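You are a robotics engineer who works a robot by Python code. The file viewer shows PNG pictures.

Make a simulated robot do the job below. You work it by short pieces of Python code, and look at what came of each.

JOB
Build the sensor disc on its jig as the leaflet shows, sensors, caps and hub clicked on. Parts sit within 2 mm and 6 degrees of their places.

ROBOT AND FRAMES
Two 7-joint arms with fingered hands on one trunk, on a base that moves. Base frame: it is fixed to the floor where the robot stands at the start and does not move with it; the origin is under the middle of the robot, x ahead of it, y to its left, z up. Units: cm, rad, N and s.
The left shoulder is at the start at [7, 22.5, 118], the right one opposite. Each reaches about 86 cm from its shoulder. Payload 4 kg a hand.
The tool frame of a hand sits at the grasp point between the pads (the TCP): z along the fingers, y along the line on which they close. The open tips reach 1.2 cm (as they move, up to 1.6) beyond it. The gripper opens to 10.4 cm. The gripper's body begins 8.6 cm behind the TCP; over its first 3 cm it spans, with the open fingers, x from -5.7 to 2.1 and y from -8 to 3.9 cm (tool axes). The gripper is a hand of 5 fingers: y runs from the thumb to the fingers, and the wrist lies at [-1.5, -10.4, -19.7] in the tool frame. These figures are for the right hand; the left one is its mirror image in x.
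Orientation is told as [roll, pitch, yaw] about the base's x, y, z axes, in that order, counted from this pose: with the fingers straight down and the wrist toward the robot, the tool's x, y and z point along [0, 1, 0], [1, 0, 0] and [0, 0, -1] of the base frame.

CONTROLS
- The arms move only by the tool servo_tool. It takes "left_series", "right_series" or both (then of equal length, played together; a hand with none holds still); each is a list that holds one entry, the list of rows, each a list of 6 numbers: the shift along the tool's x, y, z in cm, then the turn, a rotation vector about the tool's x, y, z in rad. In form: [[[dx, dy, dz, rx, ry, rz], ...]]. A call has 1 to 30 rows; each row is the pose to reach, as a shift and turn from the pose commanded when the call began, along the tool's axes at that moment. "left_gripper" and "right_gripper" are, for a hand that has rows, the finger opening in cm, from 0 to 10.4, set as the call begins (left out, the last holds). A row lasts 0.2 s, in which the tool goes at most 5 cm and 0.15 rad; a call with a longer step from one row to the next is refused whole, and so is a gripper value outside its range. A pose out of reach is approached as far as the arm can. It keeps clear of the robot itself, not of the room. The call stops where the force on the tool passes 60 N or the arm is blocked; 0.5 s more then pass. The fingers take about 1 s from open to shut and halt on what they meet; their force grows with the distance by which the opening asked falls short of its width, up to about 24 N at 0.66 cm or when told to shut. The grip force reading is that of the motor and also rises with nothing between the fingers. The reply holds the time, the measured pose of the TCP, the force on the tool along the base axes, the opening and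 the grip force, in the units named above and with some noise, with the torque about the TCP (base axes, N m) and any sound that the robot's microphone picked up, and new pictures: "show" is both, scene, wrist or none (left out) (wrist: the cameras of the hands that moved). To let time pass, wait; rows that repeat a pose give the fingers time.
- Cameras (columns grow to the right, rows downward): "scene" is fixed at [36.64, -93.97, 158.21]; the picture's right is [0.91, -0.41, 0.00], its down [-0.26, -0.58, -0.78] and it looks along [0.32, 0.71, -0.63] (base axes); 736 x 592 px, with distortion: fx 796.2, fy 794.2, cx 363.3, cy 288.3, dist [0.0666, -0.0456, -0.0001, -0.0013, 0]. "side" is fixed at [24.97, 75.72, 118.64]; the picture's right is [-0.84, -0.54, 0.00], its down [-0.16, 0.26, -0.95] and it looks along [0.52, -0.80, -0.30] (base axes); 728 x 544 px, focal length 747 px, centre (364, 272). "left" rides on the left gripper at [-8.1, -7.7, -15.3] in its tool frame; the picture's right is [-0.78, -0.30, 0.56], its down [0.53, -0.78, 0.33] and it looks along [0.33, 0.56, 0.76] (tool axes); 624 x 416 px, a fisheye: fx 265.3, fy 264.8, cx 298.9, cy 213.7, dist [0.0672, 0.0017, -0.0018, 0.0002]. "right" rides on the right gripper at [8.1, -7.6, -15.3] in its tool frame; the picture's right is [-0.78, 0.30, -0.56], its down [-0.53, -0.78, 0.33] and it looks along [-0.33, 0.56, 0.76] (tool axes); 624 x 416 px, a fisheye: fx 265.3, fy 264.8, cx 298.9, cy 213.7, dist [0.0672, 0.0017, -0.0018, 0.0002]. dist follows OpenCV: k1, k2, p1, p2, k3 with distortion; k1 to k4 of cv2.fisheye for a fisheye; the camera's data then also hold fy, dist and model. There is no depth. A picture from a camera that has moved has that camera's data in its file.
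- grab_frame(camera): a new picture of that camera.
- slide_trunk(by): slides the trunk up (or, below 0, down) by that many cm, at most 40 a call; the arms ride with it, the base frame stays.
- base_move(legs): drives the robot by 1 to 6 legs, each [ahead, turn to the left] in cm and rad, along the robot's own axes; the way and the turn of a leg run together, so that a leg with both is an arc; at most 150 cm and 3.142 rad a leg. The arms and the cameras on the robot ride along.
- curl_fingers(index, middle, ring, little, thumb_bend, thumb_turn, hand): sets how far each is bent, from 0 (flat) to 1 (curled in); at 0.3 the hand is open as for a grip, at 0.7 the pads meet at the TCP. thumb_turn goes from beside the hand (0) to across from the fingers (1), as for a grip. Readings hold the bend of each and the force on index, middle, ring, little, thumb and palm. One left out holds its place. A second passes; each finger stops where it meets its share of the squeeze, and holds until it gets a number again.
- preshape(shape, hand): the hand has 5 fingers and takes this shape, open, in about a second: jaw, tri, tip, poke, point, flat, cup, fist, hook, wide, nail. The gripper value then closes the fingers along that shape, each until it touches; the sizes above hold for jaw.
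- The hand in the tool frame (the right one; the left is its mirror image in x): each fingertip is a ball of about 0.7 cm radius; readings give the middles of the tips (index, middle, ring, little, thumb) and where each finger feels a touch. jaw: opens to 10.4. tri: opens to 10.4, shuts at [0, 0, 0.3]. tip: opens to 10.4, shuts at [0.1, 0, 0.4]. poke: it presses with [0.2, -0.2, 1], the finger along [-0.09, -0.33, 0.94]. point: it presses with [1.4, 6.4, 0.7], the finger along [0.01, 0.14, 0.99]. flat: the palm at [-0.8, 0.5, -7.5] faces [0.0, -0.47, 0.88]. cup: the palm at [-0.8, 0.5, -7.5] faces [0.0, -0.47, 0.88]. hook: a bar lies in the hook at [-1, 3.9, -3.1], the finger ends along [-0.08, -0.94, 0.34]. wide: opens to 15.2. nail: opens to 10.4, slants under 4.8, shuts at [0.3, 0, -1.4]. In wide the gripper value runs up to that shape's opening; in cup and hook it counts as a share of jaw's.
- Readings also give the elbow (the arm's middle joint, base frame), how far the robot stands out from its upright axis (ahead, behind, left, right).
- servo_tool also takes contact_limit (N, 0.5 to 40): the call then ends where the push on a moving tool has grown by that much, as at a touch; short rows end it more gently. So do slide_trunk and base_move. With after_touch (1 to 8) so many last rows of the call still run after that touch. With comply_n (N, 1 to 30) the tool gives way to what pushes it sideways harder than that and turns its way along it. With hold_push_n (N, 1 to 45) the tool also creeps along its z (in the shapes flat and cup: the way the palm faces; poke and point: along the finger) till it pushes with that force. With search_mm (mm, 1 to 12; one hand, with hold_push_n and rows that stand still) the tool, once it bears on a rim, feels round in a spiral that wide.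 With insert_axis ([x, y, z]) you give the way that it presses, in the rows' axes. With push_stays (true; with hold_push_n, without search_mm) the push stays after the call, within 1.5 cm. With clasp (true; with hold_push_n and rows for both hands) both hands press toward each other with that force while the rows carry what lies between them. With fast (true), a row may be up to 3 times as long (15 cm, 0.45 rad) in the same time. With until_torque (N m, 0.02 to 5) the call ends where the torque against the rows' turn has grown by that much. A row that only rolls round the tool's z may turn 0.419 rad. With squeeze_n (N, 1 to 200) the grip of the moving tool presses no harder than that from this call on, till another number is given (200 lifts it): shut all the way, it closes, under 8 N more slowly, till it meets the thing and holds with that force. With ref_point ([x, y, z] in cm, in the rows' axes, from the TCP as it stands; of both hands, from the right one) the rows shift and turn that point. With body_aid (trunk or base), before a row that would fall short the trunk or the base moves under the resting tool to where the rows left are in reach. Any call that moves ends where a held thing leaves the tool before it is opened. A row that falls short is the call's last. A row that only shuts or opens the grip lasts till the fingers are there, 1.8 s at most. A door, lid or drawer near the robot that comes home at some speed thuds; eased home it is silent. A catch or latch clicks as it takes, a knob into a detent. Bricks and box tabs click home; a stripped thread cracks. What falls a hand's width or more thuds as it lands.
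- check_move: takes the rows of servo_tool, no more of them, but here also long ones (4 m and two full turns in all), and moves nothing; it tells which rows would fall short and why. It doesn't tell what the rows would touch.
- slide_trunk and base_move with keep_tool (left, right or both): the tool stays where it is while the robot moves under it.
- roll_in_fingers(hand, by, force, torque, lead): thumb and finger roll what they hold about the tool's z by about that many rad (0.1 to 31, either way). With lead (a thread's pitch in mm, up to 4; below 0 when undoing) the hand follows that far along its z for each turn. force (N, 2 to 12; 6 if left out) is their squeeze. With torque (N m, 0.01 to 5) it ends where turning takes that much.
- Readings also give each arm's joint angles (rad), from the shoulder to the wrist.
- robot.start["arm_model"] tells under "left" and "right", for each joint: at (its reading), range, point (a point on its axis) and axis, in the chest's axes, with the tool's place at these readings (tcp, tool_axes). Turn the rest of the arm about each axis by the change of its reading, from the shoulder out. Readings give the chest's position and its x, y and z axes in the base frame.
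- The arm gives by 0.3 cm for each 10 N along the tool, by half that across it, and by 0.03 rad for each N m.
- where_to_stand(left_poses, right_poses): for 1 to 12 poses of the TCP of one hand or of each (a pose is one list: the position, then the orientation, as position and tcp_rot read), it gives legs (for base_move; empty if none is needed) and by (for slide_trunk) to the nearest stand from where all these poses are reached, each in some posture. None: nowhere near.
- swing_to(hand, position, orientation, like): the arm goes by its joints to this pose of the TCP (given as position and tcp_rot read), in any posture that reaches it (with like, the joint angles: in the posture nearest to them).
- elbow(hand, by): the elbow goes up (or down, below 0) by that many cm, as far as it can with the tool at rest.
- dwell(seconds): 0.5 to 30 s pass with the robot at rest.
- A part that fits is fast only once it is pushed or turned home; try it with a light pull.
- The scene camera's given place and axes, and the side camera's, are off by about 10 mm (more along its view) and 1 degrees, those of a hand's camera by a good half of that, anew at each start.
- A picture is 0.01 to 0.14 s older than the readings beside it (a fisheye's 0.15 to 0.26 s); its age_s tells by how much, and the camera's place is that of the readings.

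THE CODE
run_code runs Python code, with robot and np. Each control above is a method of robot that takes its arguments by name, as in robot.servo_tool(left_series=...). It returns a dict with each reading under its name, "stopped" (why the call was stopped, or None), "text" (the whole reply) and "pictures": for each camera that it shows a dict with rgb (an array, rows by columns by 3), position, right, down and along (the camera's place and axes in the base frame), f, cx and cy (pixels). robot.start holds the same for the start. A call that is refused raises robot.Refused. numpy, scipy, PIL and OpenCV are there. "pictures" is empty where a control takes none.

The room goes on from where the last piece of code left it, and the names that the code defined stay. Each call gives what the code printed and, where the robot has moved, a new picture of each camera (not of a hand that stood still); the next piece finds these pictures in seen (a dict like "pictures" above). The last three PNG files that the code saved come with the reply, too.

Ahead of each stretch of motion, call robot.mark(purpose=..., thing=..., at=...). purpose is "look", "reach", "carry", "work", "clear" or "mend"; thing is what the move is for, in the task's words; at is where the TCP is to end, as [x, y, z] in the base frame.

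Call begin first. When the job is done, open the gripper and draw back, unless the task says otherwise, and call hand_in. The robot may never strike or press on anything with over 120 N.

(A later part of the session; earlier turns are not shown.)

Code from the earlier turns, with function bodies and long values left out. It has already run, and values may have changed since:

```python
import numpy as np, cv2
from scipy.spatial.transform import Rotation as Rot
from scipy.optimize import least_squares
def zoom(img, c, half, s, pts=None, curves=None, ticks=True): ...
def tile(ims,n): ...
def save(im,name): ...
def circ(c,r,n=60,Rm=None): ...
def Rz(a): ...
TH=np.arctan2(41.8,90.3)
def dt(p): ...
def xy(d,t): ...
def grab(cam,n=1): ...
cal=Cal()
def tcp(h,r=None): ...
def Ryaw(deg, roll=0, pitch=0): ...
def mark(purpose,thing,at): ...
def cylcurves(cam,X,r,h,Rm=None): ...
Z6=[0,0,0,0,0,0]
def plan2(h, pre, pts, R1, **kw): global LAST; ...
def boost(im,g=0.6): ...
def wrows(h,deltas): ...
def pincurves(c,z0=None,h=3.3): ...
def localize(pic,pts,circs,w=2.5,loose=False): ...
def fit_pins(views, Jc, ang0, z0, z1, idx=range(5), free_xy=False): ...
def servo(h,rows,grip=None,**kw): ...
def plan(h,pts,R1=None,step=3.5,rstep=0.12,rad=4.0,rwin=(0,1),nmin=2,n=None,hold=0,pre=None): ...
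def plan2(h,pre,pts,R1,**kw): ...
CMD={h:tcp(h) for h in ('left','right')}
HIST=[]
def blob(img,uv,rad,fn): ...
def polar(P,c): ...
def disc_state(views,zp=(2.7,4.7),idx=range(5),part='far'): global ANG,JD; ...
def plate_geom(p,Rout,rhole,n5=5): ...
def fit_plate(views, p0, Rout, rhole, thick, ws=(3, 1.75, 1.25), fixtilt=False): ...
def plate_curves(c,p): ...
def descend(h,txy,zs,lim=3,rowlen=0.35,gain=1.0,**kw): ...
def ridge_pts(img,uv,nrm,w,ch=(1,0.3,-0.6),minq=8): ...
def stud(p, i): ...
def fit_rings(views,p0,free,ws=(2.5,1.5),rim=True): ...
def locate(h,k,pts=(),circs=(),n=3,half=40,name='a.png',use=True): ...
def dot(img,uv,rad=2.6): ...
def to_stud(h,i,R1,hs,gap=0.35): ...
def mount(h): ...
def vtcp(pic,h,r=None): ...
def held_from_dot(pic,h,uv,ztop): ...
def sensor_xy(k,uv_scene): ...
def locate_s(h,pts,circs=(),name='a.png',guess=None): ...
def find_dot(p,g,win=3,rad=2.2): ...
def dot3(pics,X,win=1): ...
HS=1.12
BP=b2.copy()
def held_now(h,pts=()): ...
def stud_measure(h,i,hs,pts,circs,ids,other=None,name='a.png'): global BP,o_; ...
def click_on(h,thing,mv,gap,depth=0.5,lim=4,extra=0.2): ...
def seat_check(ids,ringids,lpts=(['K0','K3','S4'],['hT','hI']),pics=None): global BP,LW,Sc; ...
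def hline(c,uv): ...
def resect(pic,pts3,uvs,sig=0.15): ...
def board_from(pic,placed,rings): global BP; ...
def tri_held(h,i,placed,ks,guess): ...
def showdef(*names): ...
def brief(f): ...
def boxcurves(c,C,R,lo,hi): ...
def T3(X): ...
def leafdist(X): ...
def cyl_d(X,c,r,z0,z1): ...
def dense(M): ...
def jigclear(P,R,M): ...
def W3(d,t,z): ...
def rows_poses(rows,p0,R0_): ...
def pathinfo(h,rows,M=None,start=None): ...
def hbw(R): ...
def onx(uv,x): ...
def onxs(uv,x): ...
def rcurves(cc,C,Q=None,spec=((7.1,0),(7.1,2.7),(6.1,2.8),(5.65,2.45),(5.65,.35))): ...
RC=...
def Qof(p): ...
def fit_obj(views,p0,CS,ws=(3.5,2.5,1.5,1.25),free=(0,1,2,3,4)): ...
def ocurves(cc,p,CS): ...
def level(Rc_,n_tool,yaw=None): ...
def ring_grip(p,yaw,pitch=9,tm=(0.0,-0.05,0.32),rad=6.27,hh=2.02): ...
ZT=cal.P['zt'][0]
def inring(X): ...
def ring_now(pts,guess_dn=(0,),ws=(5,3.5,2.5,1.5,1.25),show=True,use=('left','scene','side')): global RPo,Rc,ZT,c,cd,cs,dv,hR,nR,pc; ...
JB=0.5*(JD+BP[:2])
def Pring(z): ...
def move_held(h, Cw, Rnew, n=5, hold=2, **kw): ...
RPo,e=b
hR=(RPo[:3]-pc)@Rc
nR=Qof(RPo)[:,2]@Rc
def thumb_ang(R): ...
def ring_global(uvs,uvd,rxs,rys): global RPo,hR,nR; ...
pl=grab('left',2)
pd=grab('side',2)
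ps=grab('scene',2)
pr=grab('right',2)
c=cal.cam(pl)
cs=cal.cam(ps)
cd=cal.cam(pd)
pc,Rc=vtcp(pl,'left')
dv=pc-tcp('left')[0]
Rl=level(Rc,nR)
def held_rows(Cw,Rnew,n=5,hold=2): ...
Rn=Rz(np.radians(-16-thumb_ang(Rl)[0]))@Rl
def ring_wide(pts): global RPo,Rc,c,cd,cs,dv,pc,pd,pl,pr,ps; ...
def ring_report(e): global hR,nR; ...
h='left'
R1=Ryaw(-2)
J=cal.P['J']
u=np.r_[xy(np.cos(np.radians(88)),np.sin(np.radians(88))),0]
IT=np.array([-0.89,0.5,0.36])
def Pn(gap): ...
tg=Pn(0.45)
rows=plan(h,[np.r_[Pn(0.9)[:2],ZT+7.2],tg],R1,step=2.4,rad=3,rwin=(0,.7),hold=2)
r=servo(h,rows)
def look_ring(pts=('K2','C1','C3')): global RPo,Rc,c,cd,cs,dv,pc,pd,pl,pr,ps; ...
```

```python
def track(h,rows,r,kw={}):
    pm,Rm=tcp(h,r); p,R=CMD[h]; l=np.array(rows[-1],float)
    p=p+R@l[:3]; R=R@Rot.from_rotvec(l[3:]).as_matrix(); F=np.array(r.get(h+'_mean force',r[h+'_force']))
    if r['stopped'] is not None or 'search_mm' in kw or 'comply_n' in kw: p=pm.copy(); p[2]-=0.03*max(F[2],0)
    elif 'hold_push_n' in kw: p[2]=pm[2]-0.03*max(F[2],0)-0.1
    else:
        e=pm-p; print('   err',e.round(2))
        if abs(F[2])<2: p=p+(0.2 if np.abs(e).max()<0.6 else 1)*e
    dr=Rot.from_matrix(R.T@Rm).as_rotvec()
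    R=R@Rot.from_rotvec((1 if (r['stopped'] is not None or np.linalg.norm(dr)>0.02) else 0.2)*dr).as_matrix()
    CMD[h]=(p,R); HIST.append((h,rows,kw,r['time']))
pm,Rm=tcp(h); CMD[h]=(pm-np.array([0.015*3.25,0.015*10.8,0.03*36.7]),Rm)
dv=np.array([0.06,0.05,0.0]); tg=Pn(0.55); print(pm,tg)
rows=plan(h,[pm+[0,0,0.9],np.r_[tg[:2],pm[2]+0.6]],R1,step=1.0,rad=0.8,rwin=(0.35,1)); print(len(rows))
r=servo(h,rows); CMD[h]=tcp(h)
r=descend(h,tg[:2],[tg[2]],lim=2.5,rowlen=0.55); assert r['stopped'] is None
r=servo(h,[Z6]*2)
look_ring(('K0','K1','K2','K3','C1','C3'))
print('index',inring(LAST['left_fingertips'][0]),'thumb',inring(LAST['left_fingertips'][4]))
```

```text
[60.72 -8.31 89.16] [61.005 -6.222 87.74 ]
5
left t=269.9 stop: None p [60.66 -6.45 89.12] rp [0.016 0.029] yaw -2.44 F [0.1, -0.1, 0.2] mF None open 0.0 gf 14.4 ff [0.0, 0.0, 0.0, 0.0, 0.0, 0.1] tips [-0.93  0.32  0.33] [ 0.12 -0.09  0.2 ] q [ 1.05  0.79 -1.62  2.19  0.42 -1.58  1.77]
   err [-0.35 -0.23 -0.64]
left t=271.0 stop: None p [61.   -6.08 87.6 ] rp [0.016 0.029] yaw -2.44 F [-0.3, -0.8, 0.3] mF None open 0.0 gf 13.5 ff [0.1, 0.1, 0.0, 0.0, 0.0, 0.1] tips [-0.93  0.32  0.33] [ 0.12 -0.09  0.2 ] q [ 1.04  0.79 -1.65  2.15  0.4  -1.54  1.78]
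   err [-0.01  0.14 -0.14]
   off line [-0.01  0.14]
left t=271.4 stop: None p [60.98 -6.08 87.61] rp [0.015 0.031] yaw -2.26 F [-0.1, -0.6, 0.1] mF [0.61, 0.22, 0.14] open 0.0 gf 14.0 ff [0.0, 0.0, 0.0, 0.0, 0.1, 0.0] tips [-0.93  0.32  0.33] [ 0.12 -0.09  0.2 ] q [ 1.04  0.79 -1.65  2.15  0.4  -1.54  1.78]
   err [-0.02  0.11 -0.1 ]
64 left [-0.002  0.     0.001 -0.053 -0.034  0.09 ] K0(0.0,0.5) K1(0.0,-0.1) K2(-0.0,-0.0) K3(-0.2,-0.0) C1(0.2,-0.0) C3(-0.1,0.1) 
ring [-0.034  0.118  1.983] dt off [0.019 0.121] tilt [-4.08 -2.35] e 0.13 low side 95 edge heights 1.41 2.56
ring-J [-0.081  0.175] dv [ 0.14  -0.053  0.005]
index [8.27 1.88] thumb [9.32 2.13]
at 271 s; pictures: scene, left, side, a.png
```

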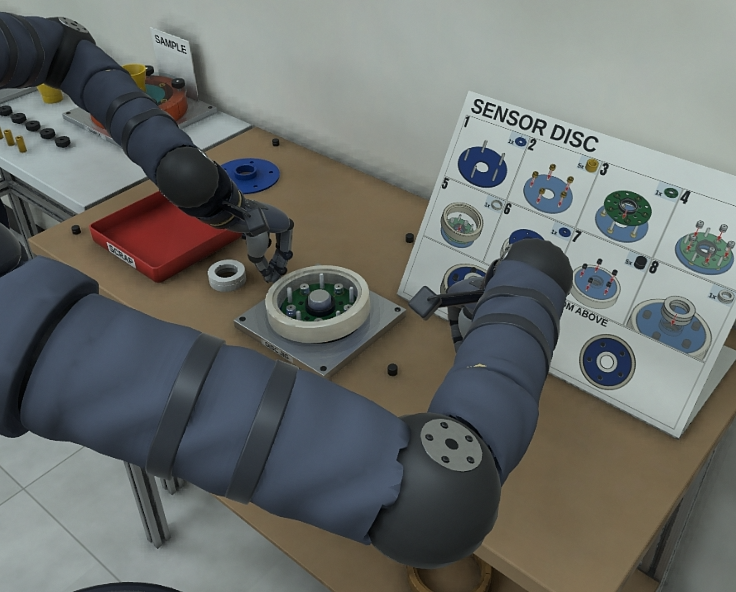

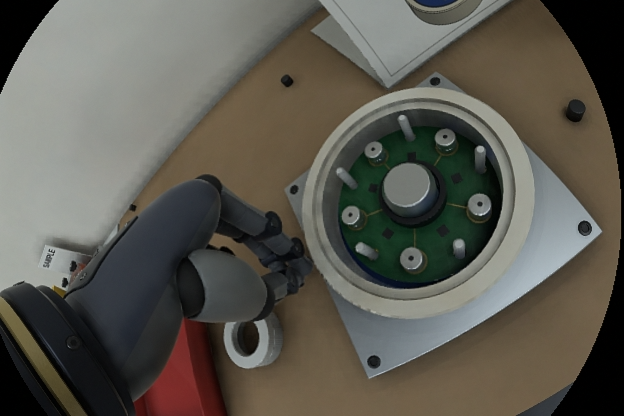

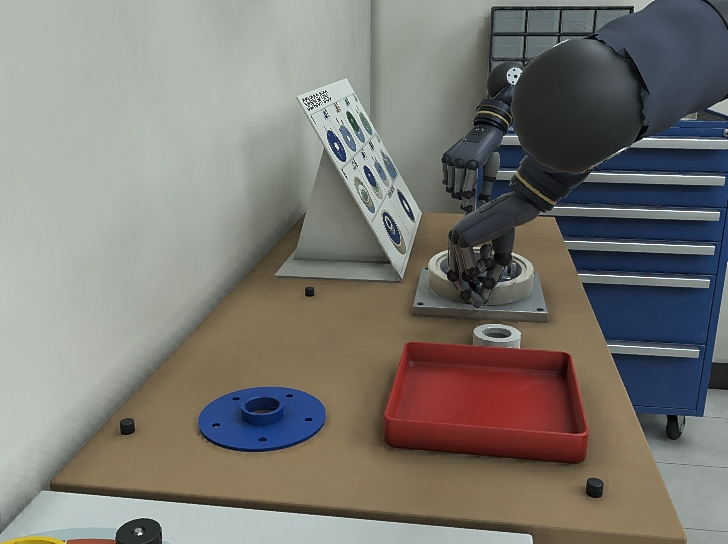

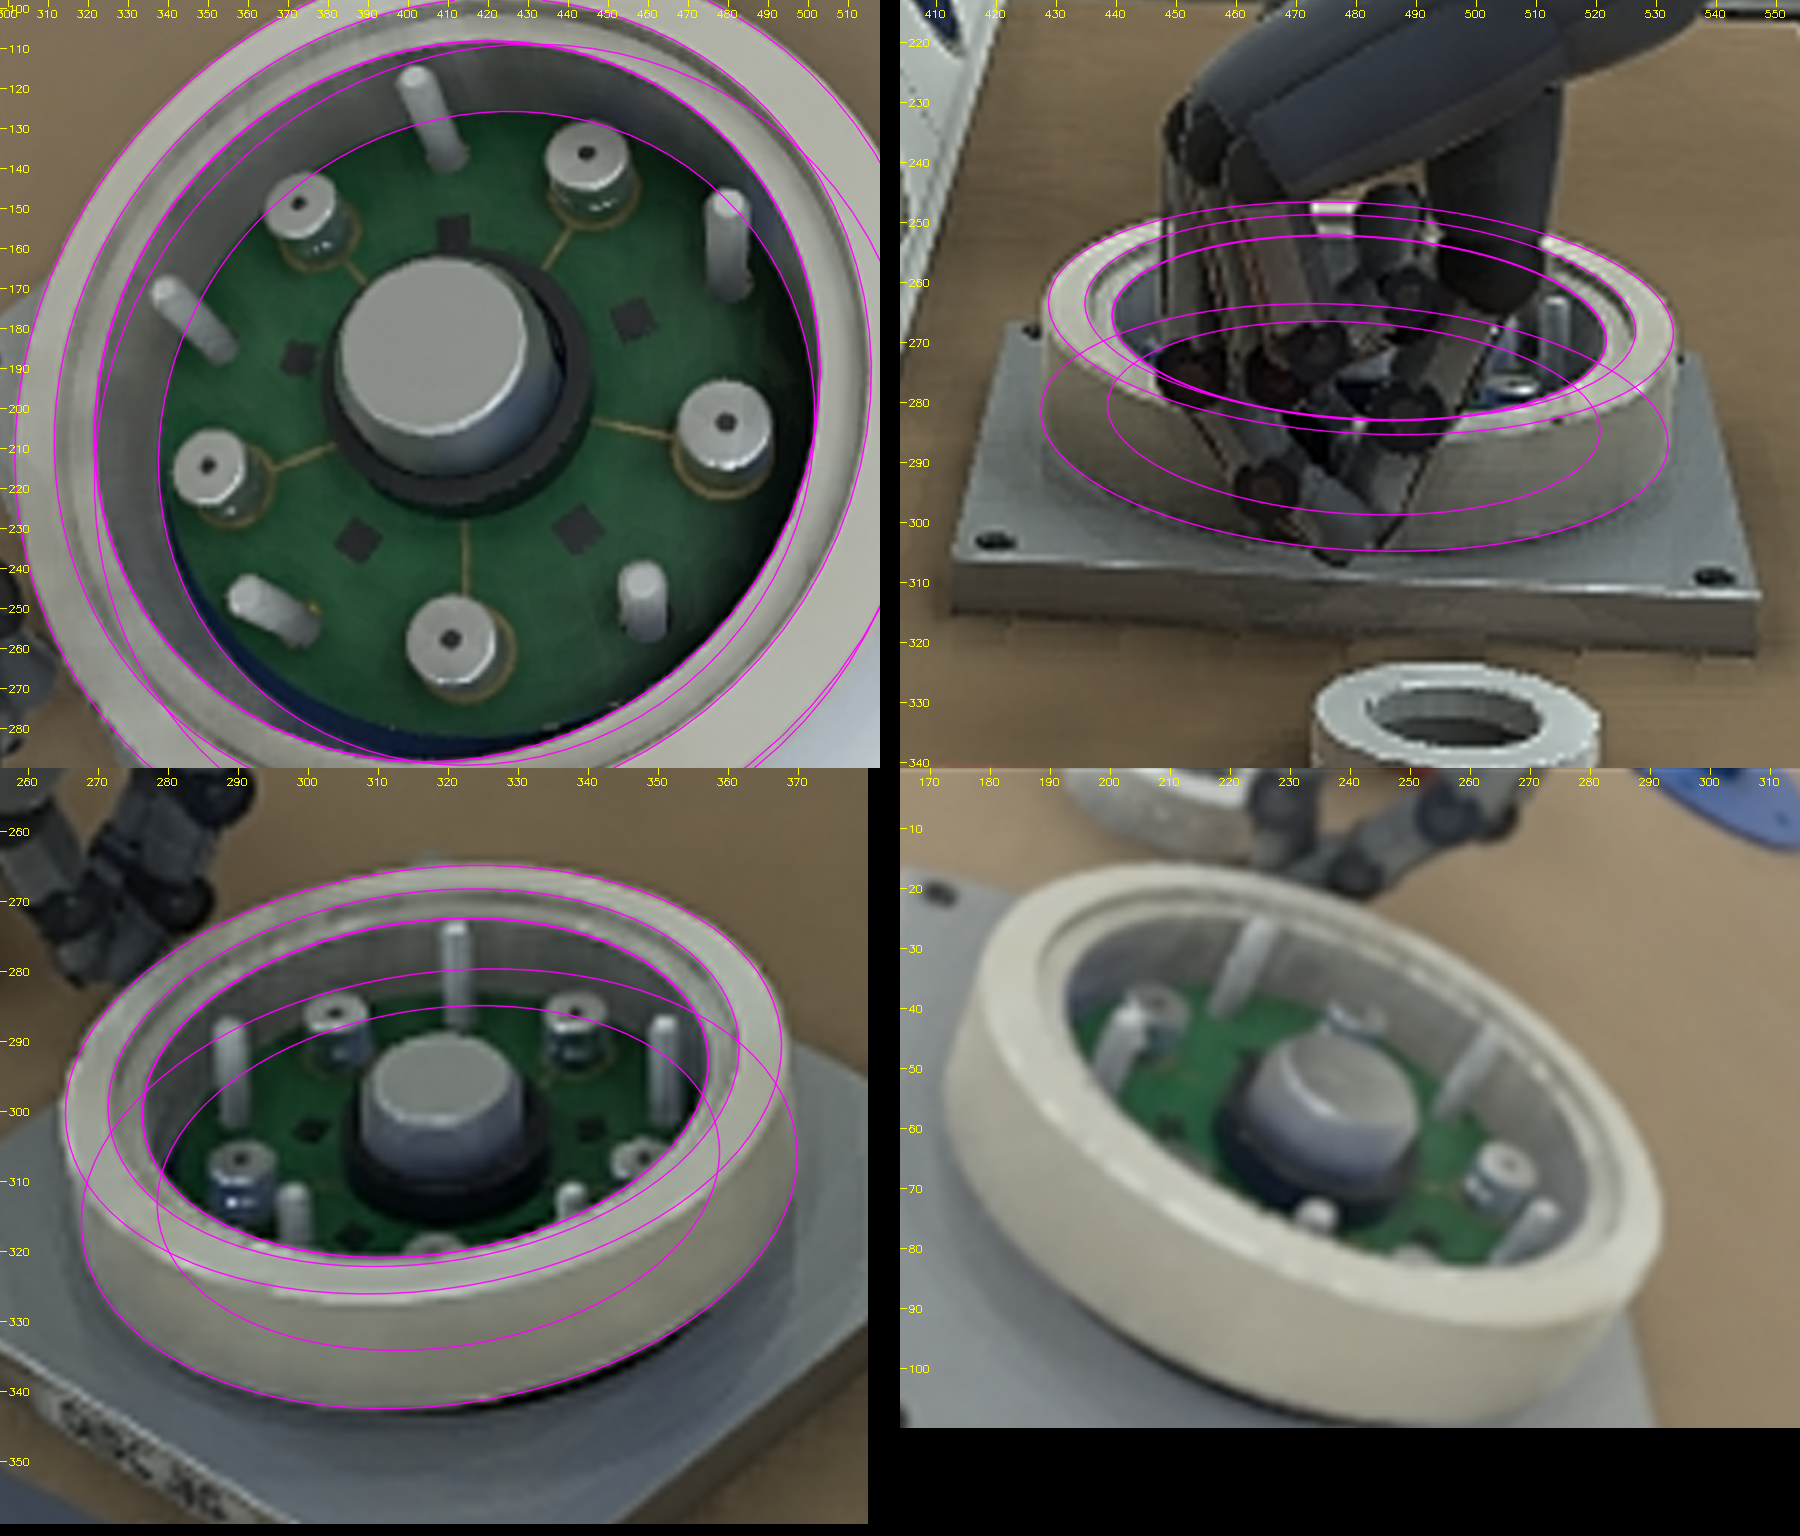

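```python
def board2(pics,ids_list):
    global BP
    BP[2]=cal.P['zt'][0]+2.68; O=[]
    for p_,ids in zip(pics,ids_list):
        cc=cal.cam(p_); O+=[(cc,i,find_dot(p_,cc.proj(stud(BP,i)[0]+[0,0,HS]),1 if p_['name']=='scene' else 3,2.0 if p_['name']=='scene' else 3.0)) for i in ids]
    def res(x):
        q=BP.copy(); q[[0,1,5]]=x[:3]; return np.concatenate([cc.proj(stud(q,i)[0]+[0,0,HS+x[3]])-u_ for cc,i,u_ in O])
    o=least_squares(res,np.r_[BP[[0,1,5]],0],loss='soft_l1',f_scale=.3); BP[[0,1,5]]=o.x[:3]; print('board-J',BP[:2]-cal.P['J'],np.degrees(BP[5]).round(2),'dz %.2f'%o.x[3],np.abs(o.fun).max().round(2))
board2([pl,ps],[range(5),[2,3,4]]); print('ring-board',RPo[:2]-BP[:2])
mark('mend','ring',tcp(h)[0]-u*0.65)
r=servo(h,wrows(h,[-u*s for s in (0.2,0.35,0.47,0.57,0.65,0.65,0.65)]),contact_limit=4)
look_ring(('K0','K1','K2','K3','C1','C3')); board2([pl,ps],[range(5),[2,3,4]]); print('ring-board',RPo[:2]-BP[:2])
print('index',inring(LAST['left_fingertips'][0]),'thumb',inring(LAST['left_fingertips'][4]))
```

```text
board-J [ 0.055 -0.042] -151.29 dz -0.04 0.18
ring-board [-0.136  0.217]
left t=273.0 stop: None p [61.23 -6.81 87.63] rp [0.015 0.031] yaw -2.26 F [-0.1, 0.3, 0.0] mF [-0.18, 0.26, -0.23] open 0.0 gf 14.2 ff [0.0, 0.1, 0.0, 0.0, 0.0, 0.0] tips [-0.75  0.01  0.13] [-0.01  0.35 -0.04] q [ 1.04  0.77 -1.64  2.13  0.4  -1.55  1.78]
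   err [-0.02 -0.04 -0.06]
65 left [-0.003 -0.    -0.001 -0.013 -0.074  0.107] K0(-0.0,0.3) K1(-0.0,0.0) K2(-0.0,-0.1) K3(0.0,-0.1) C1(0.2,-0.1) C3(0.0,0.0) 
ring [ 0.015 -0.06   1.43 ] dt off [-0.012 -0.06 ] tilt [-0.01  0.06] e 0.14 low side -16 edge heights 1.42 1.44
ring-J [-0.031 -0.005] dv [ 0.185 -0.001 -0.018]
board-J [ 0.019 -0.077] -151.24 dz -0.02 0.15
ring-board [-0.05   0.072]
index [8.03 1.96] thumb [8.76 2.13]
at 273 s; pictures: scene, left, side, a.png
```

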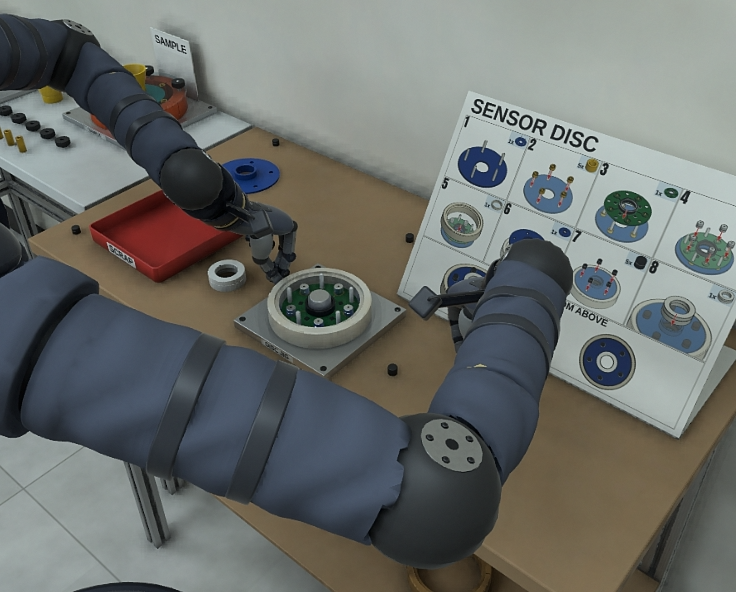

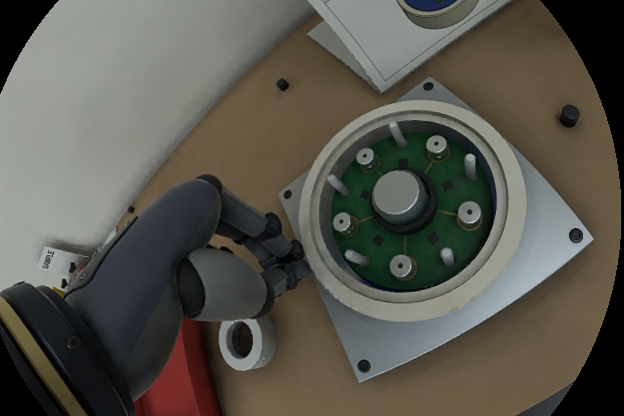

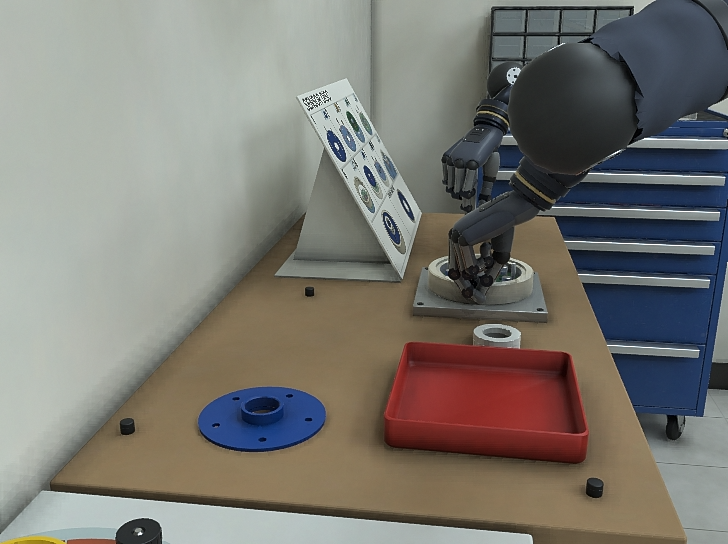

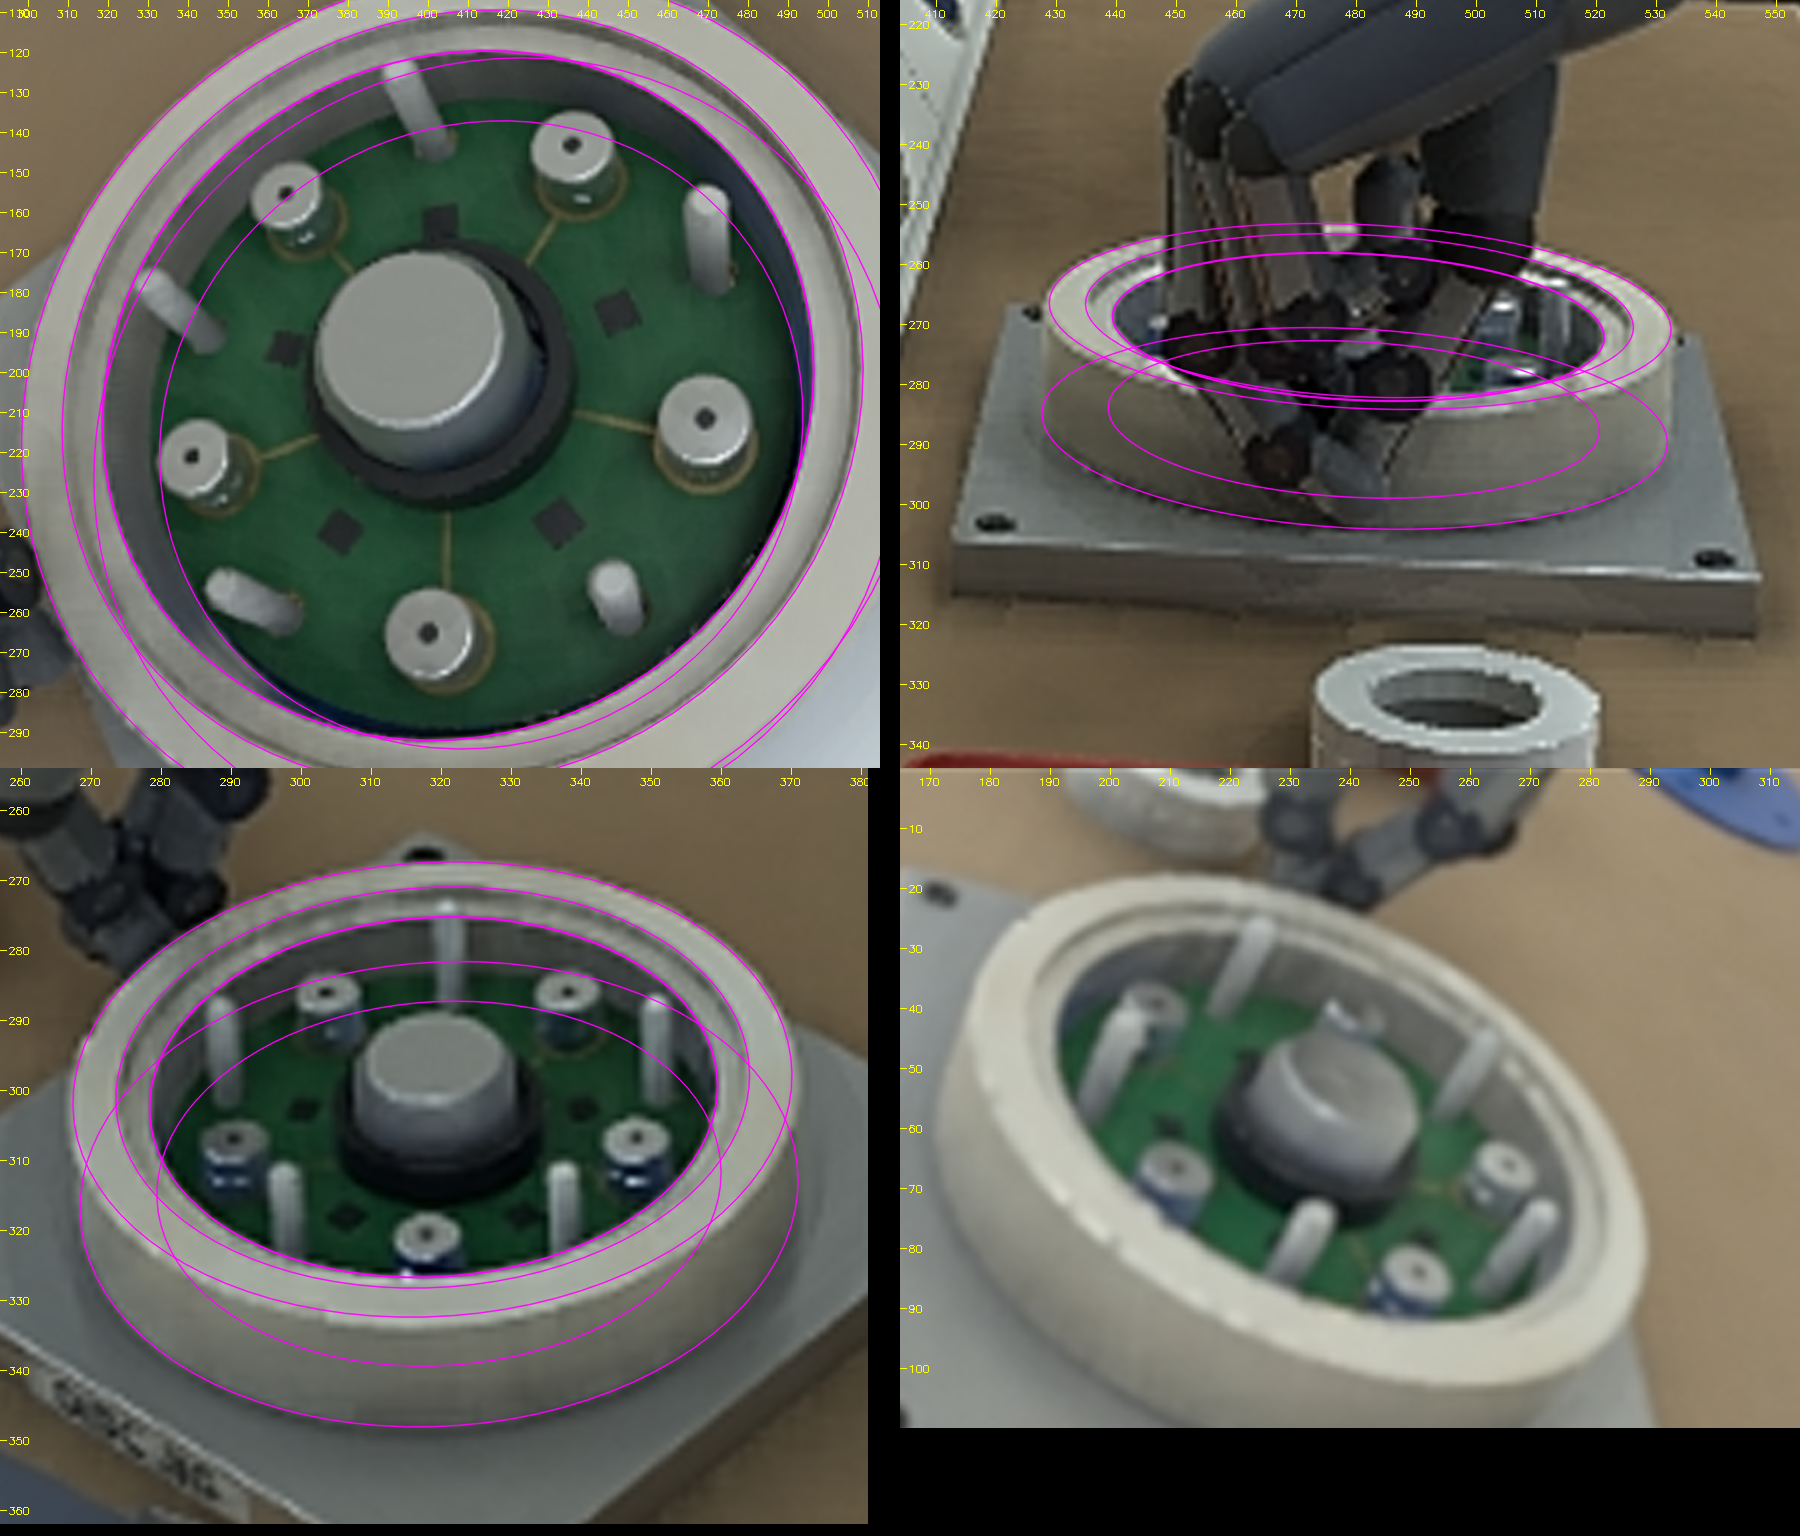

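```python
ZT=cal.P['zt'][0]; J=cal.P['J']; RING=RPo.copy()
q,e=fit_pins([(c,pl['f32']),(cs,ps['f32'])],BP[:2],BP[5],ZT+3.6,ZT+4.6,free_xy=True); print(np.degrees(q[0]),BP[:2]+q[1:]-J,e)
JD=BP[:2]+q[1:]; ANG=q[0]
pd=grab('side',4); ps=grab('scene',4); cd=cal.cam(pd); cs=cal.cam(ps)
H=[cd.onz(np.array(u_,float),ZT+0.3) for u_ in [(235.5,398),(289,395.3),(308,419),(262,439),(215.5,424.7)]]
cv=cal.P['cover']; an=np.array([np.arctan2(*(X[:2]-cv)[::-1]) for X in H]); print(np.degrees(an)%72,[np.linalg.norm(X[:2]-cv).round(2) for X in H])
a0=np.angle(np.exp(5j*an).sum())/5
CV,e=fit_plate([(cd,pd['f32'],range(5)),(cs,ps['f32'],range(5))],np.r_[cv,ZT+0.3,0,0,a0],6.0,0.38,0.3,fixtilt=True); print(CV-np.r_[0,0,ZT,0,0,0,0,0],np.degrees(CV[5]),e)
print('turn needed (mod 72)',(np.degrees(ANG-CV[5])+36)%72-36,'holes table angle',(np.degrees(CV[5]-TH))%72)
save(tile([zoom(pd['f32'],(262,418),(70,45),7,curves=plate_curves(cd,CV)),zoom(ps['f32'],(246,175),(45,30),11,curves=plate_curves(cs,CV)),zoom(boost(pl['f32'],.8),(405,205),(98,90),5,curves=pincurves(c))],2),'a.png')
```

```text
-151.20937495103695 [ 0.001 -0.03 ] 0.056831642149920314
[56.976 58.563 58.948 58.271 57.443] [np.float64(4.62), np.float64(4.57), np.float64(4.49), np.float64(4.44), np.float64(4.48)]
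[68.079 27.712  0.341 -0.    -0.    -0.243  6.002  0.338] -13.909331525075297 0.12418272572079073
turn needed (mod 72) 6.699956574038367 holes table angle 33.251182283378725
at 273 s; pictures: a.png
```

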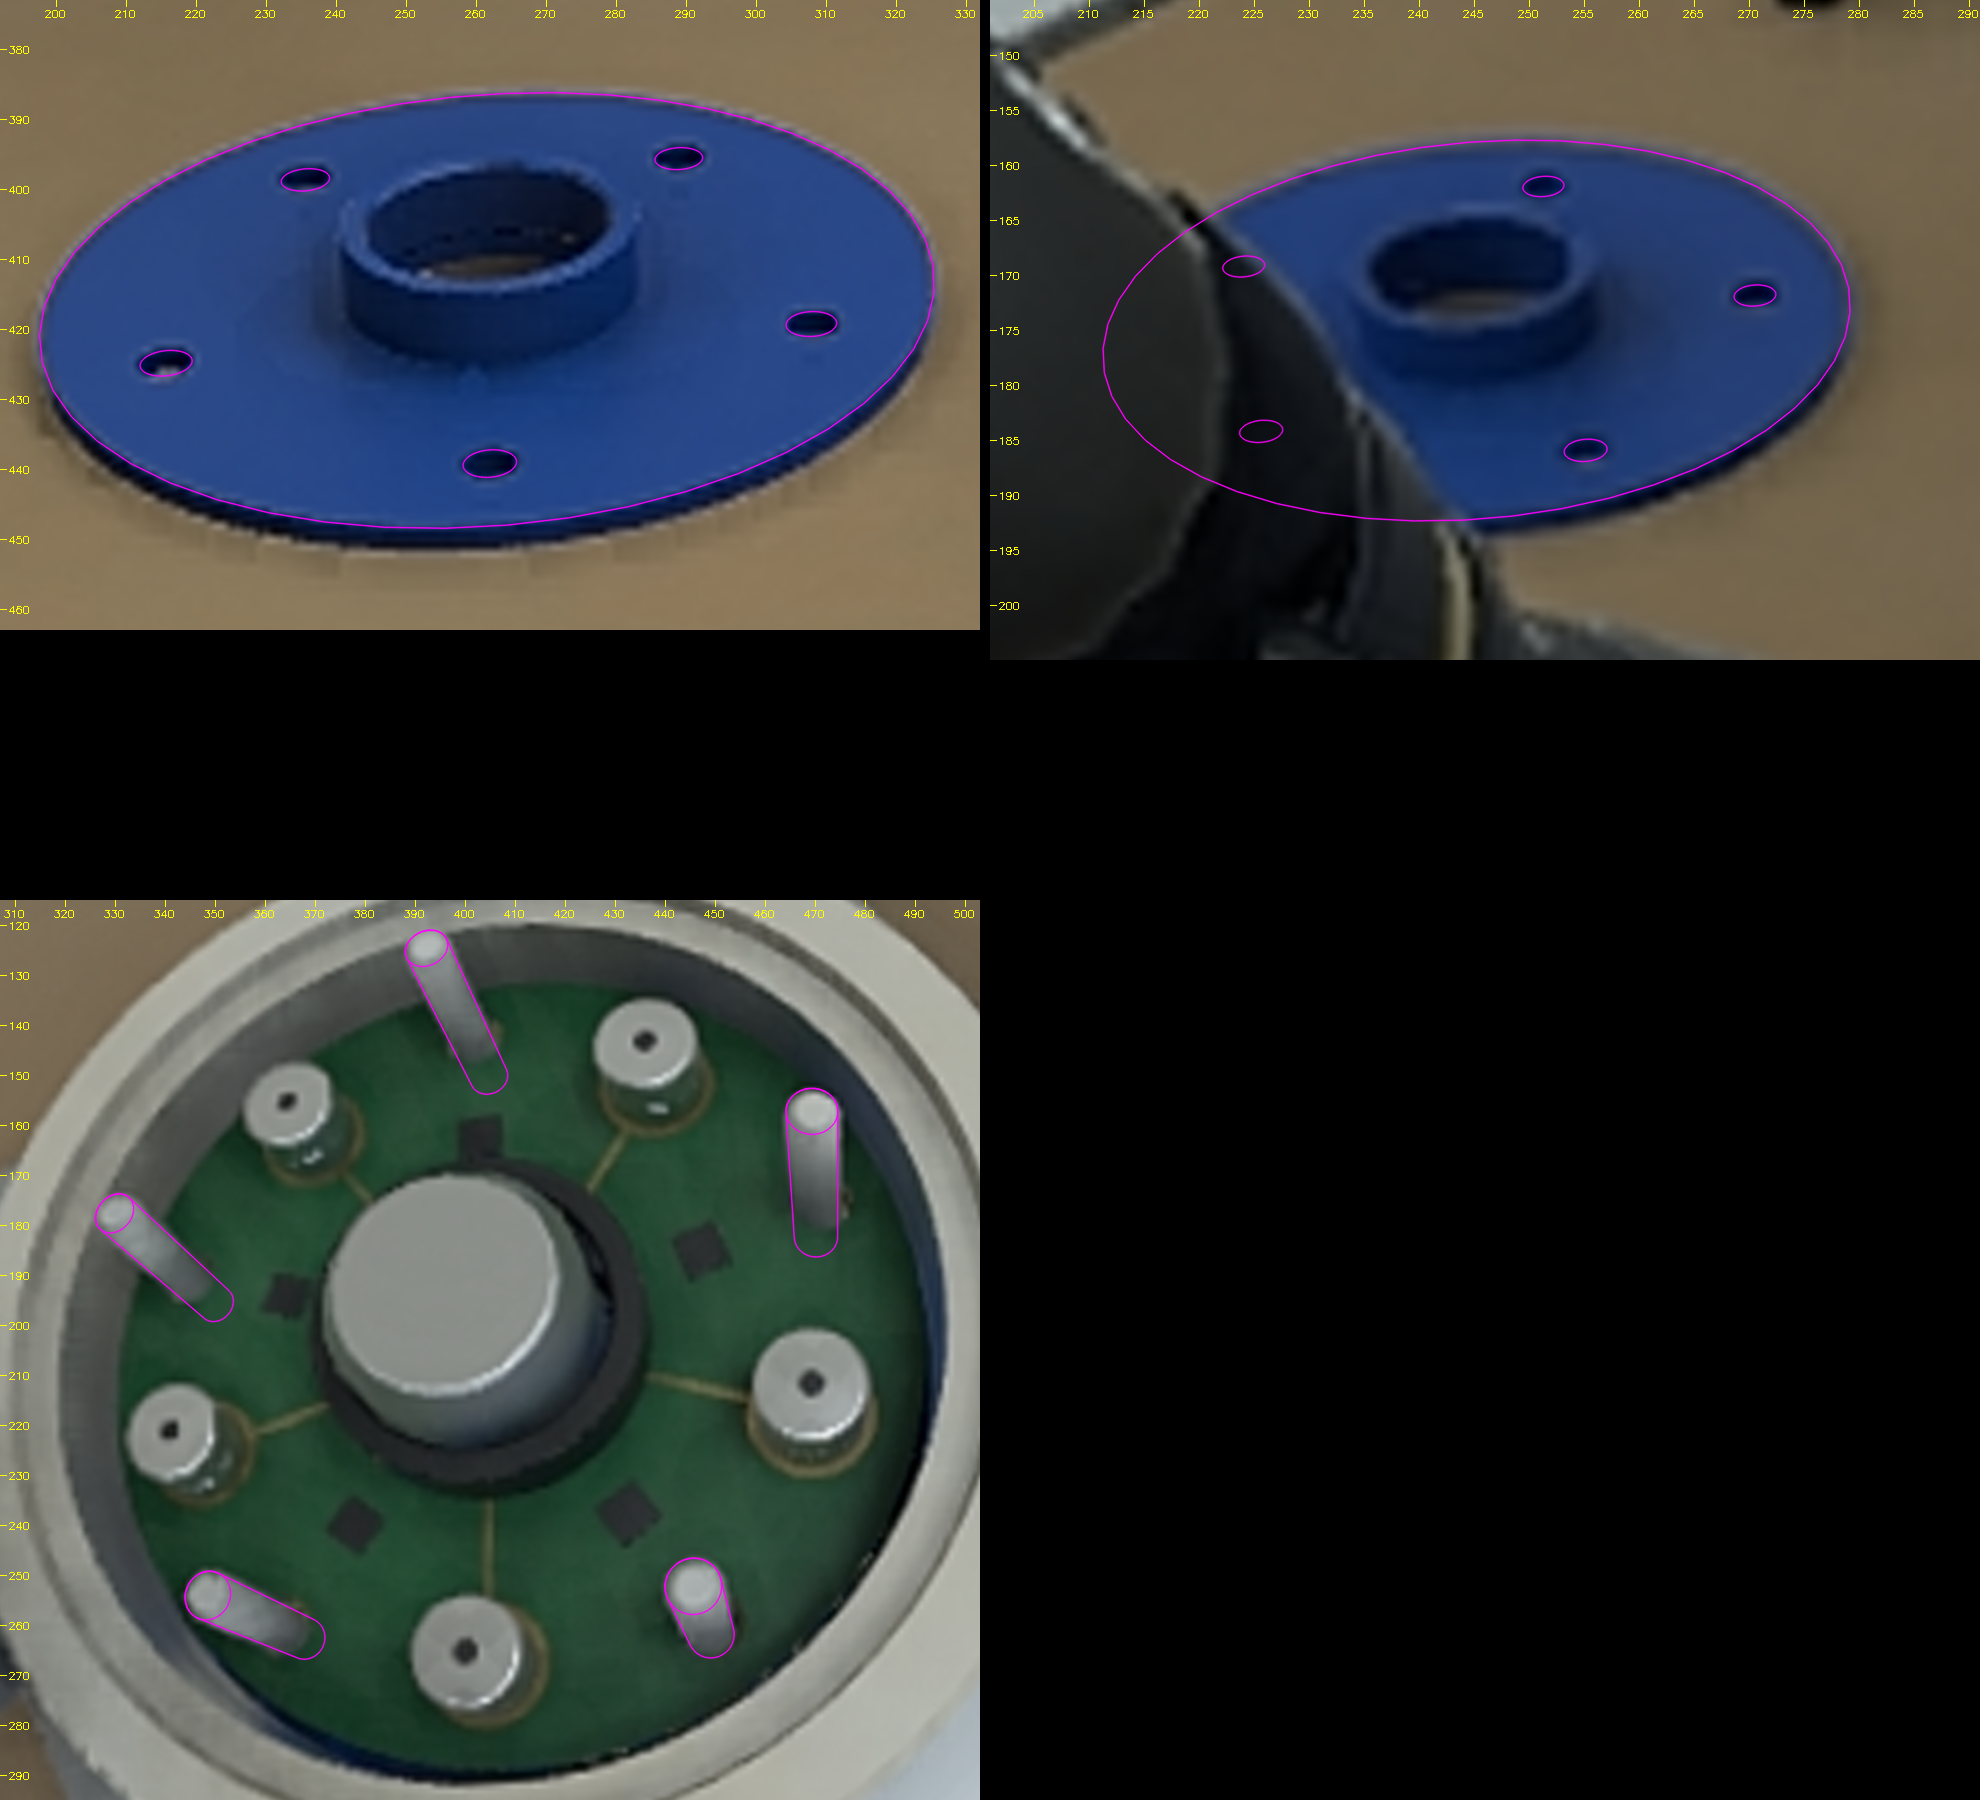

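```python
h='left'; yawJ=np.degrees(ANG-TH)+144; yawC=yawJ-6.7; print(yawJ,yawC)
RCv=Ryaw(yawC); CT=np.array([0.03,0.1,0]); p0=CMD[h][0]; dv=np.array([0.07,0.05,0])
tg=np.r_[CV[:2],ZT+2.3]-RCv@CT-dv
mark('clear','ring',p0+u*1.2+[0,0,1.2])
r=servo(h,wrows(h,[u*0.4+[0,0,.1],u*1.1+[0,0,0.8]])); assert r['stopped'] is None
mark('reach','cover',tg-[0,0,0.8])
rows=plan(h,[CMD[h][0]+u*2.5+[0,0,3.0],np.r_[tg[:2]-[1,1.5],ZT+6.5],tg+[0,0,0.9]],RCv,step=3.5,rad=4,rwin=(0.1,0.8)); print(len(rows))
r=servo(h,rows,grip=4.9,squeeze_n=8); assert r['stopped'] is None
p=tcp(h)[0]; d=tg-p
r=servo(h,wrows(h,[d*[1,1,.5],d,d,d]),contact_limit=2.5); print(r['left_fingertips'])
pl=grab('left',3); pd=grab('side',3); ps=grab('scene',3)
```

```text
-32.04886114258292 -38.748861142582925
left t=273.8 stop: None p [60.97 -5.8  88.43] rp [0.014 0.029] yaw -2.32 F [0.0, 0.1, 0.7] mF None open 0.0 gf 14.0 ff [0.0, 0.0, 0.0, 0.0, 0.0, 0.1] tips [-0.75  0.01  0.13] [-0.01  0.35 -0.04] q [ 1.04  0.81 -1.64  2.17  0.41 -1.55  1.77]
   err [ 0.15 -0.04 -0.05]
14
left t=277.0 stop: None p [67.89 27.62 87.04] rp [-0.005 -0.004] yaw -38.59 F [0.0, -0.2, -1.3] mF None open 4.85 gf 0.1 ff [0.0, 0.1, 0.1, 0.0, 0.1, 0.1] tips [-0.84  3.07  0.38] [-0.02 -3.28  0.32] q [ 1.14  1.28 -1.64  1.32  1.96 -0.48 -0.58]
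   err [-0.01 -0.04 -0.27]
left t=278.0 stop: None p [68.03 27.62 86.48] rp [-0.003 -0.004] yaw -38.59 F [-0.4, 0.1, 0.3] mF [-0.21, 0.28, -0.27] open 4.85 gf 0.0 ff [0.0, 0.1, 0.0, 0.0, 0.0, 0.1] tips [-0.84  3.07  0.38] [-0.02 -3.28  0.32] q [ 1.12  1.27 -1.63  1.31  1.97 -0.46 -0.6 ]
   err [ 0.11 -0.07 -0.15]
[[-0.84, 3.07, 0.38], [0.82, 3.17, 0.41], [2.46, -0.64, -5.58], [3.54, -0.81, -6.14], [-0.02, -3.28, 0.32]]
at 278 s; pictures: scene, left, side
```

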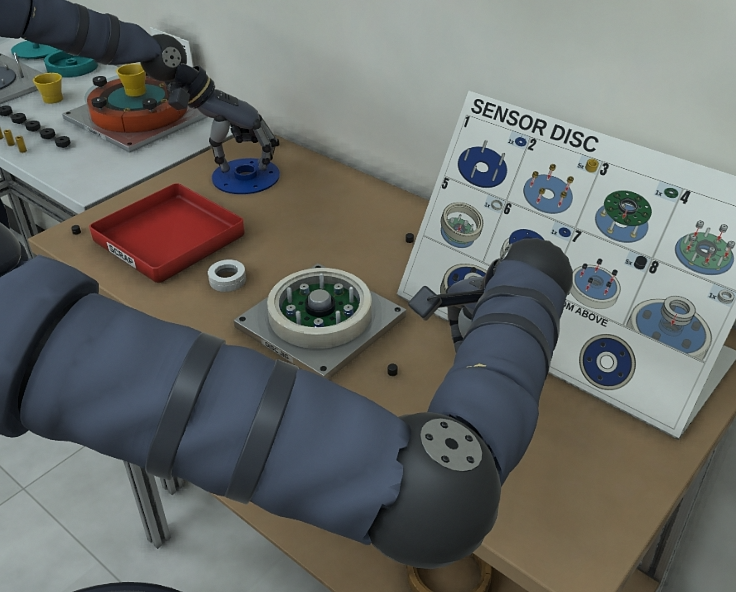

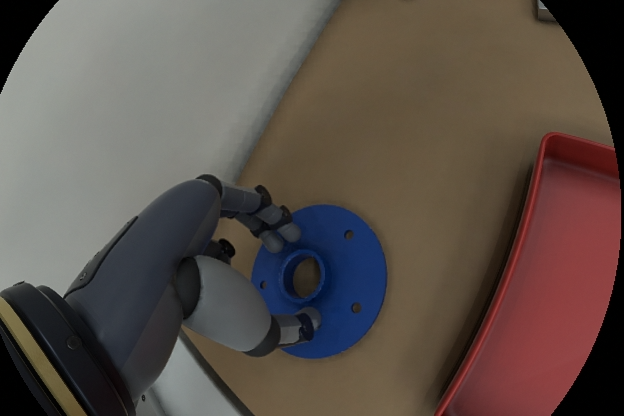

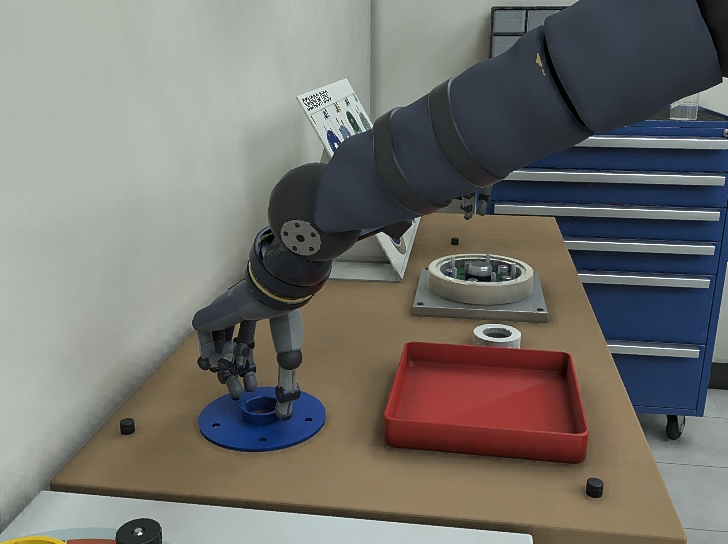

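```python
localize(pl,[],['cF','cN']); c=cal.cam(pl); cs=cal.cam(ps); cd=cal.cam(pd); pc,Rc=vtcp(pl,h); ZT=cal.P['zt'][0]; print(ZT,'dv',pc-tcp(h)[0])
def holes_vis(cc,p,hide):
    Q,G=plate_geom(p,p[6],p[7]); return [cc.proj(G[i+1][0]).round(0) for i in range(5)]
print(holes_vis(c,CV,None))
vis=[i for i,u_ in enumerate(holes_vis(c,CV,None)) if u_[0]>330 or (u_[0]<270 and u_[1]<300 and u_[1]>270)]
q,e=fit_plate([(c,pl['f32'],vis),(cd,pd['f32'],range(5))],CV[:6],6.0,0.35,0.3,fixtilt=True); print(vis,q-CV,e); CV=q
off=(CV[:3]-pc)@Rc; print('cover top centre in tool',off)
save(tile([zoom(boost(pl['f32'],.8),(315,280),85,5,curves=plate_curves(c,CV)+cylcurves(c,CV[:3],1.98,1.03)),zoom(boost(pd['f32'],.8),(262,405),(70,50),7,curves=cylcurves(cd,CV[:3],1.98,1.03))],2),'a.png')
```

```text
66 left [ 0.     0.     0.    -0.008  0.     0.007]  cF:0.11 cN:0.08
84.11217587003314 dv [ 0.056  0.084 -0.01 ]
[array([291., 230.]), array([263., 285.]), array([294., 336.]), array([356., 308.]), array([348., 235.])]
[1, 3, 4] [ 0.041 -0.031 -0.026 -0.001 -0.003  0.001 -0.013  0.018] 0.16507911245512782
cover top centre in tool [-0.005  0.033  2.044]
at 278 s; pictures: a.png
```

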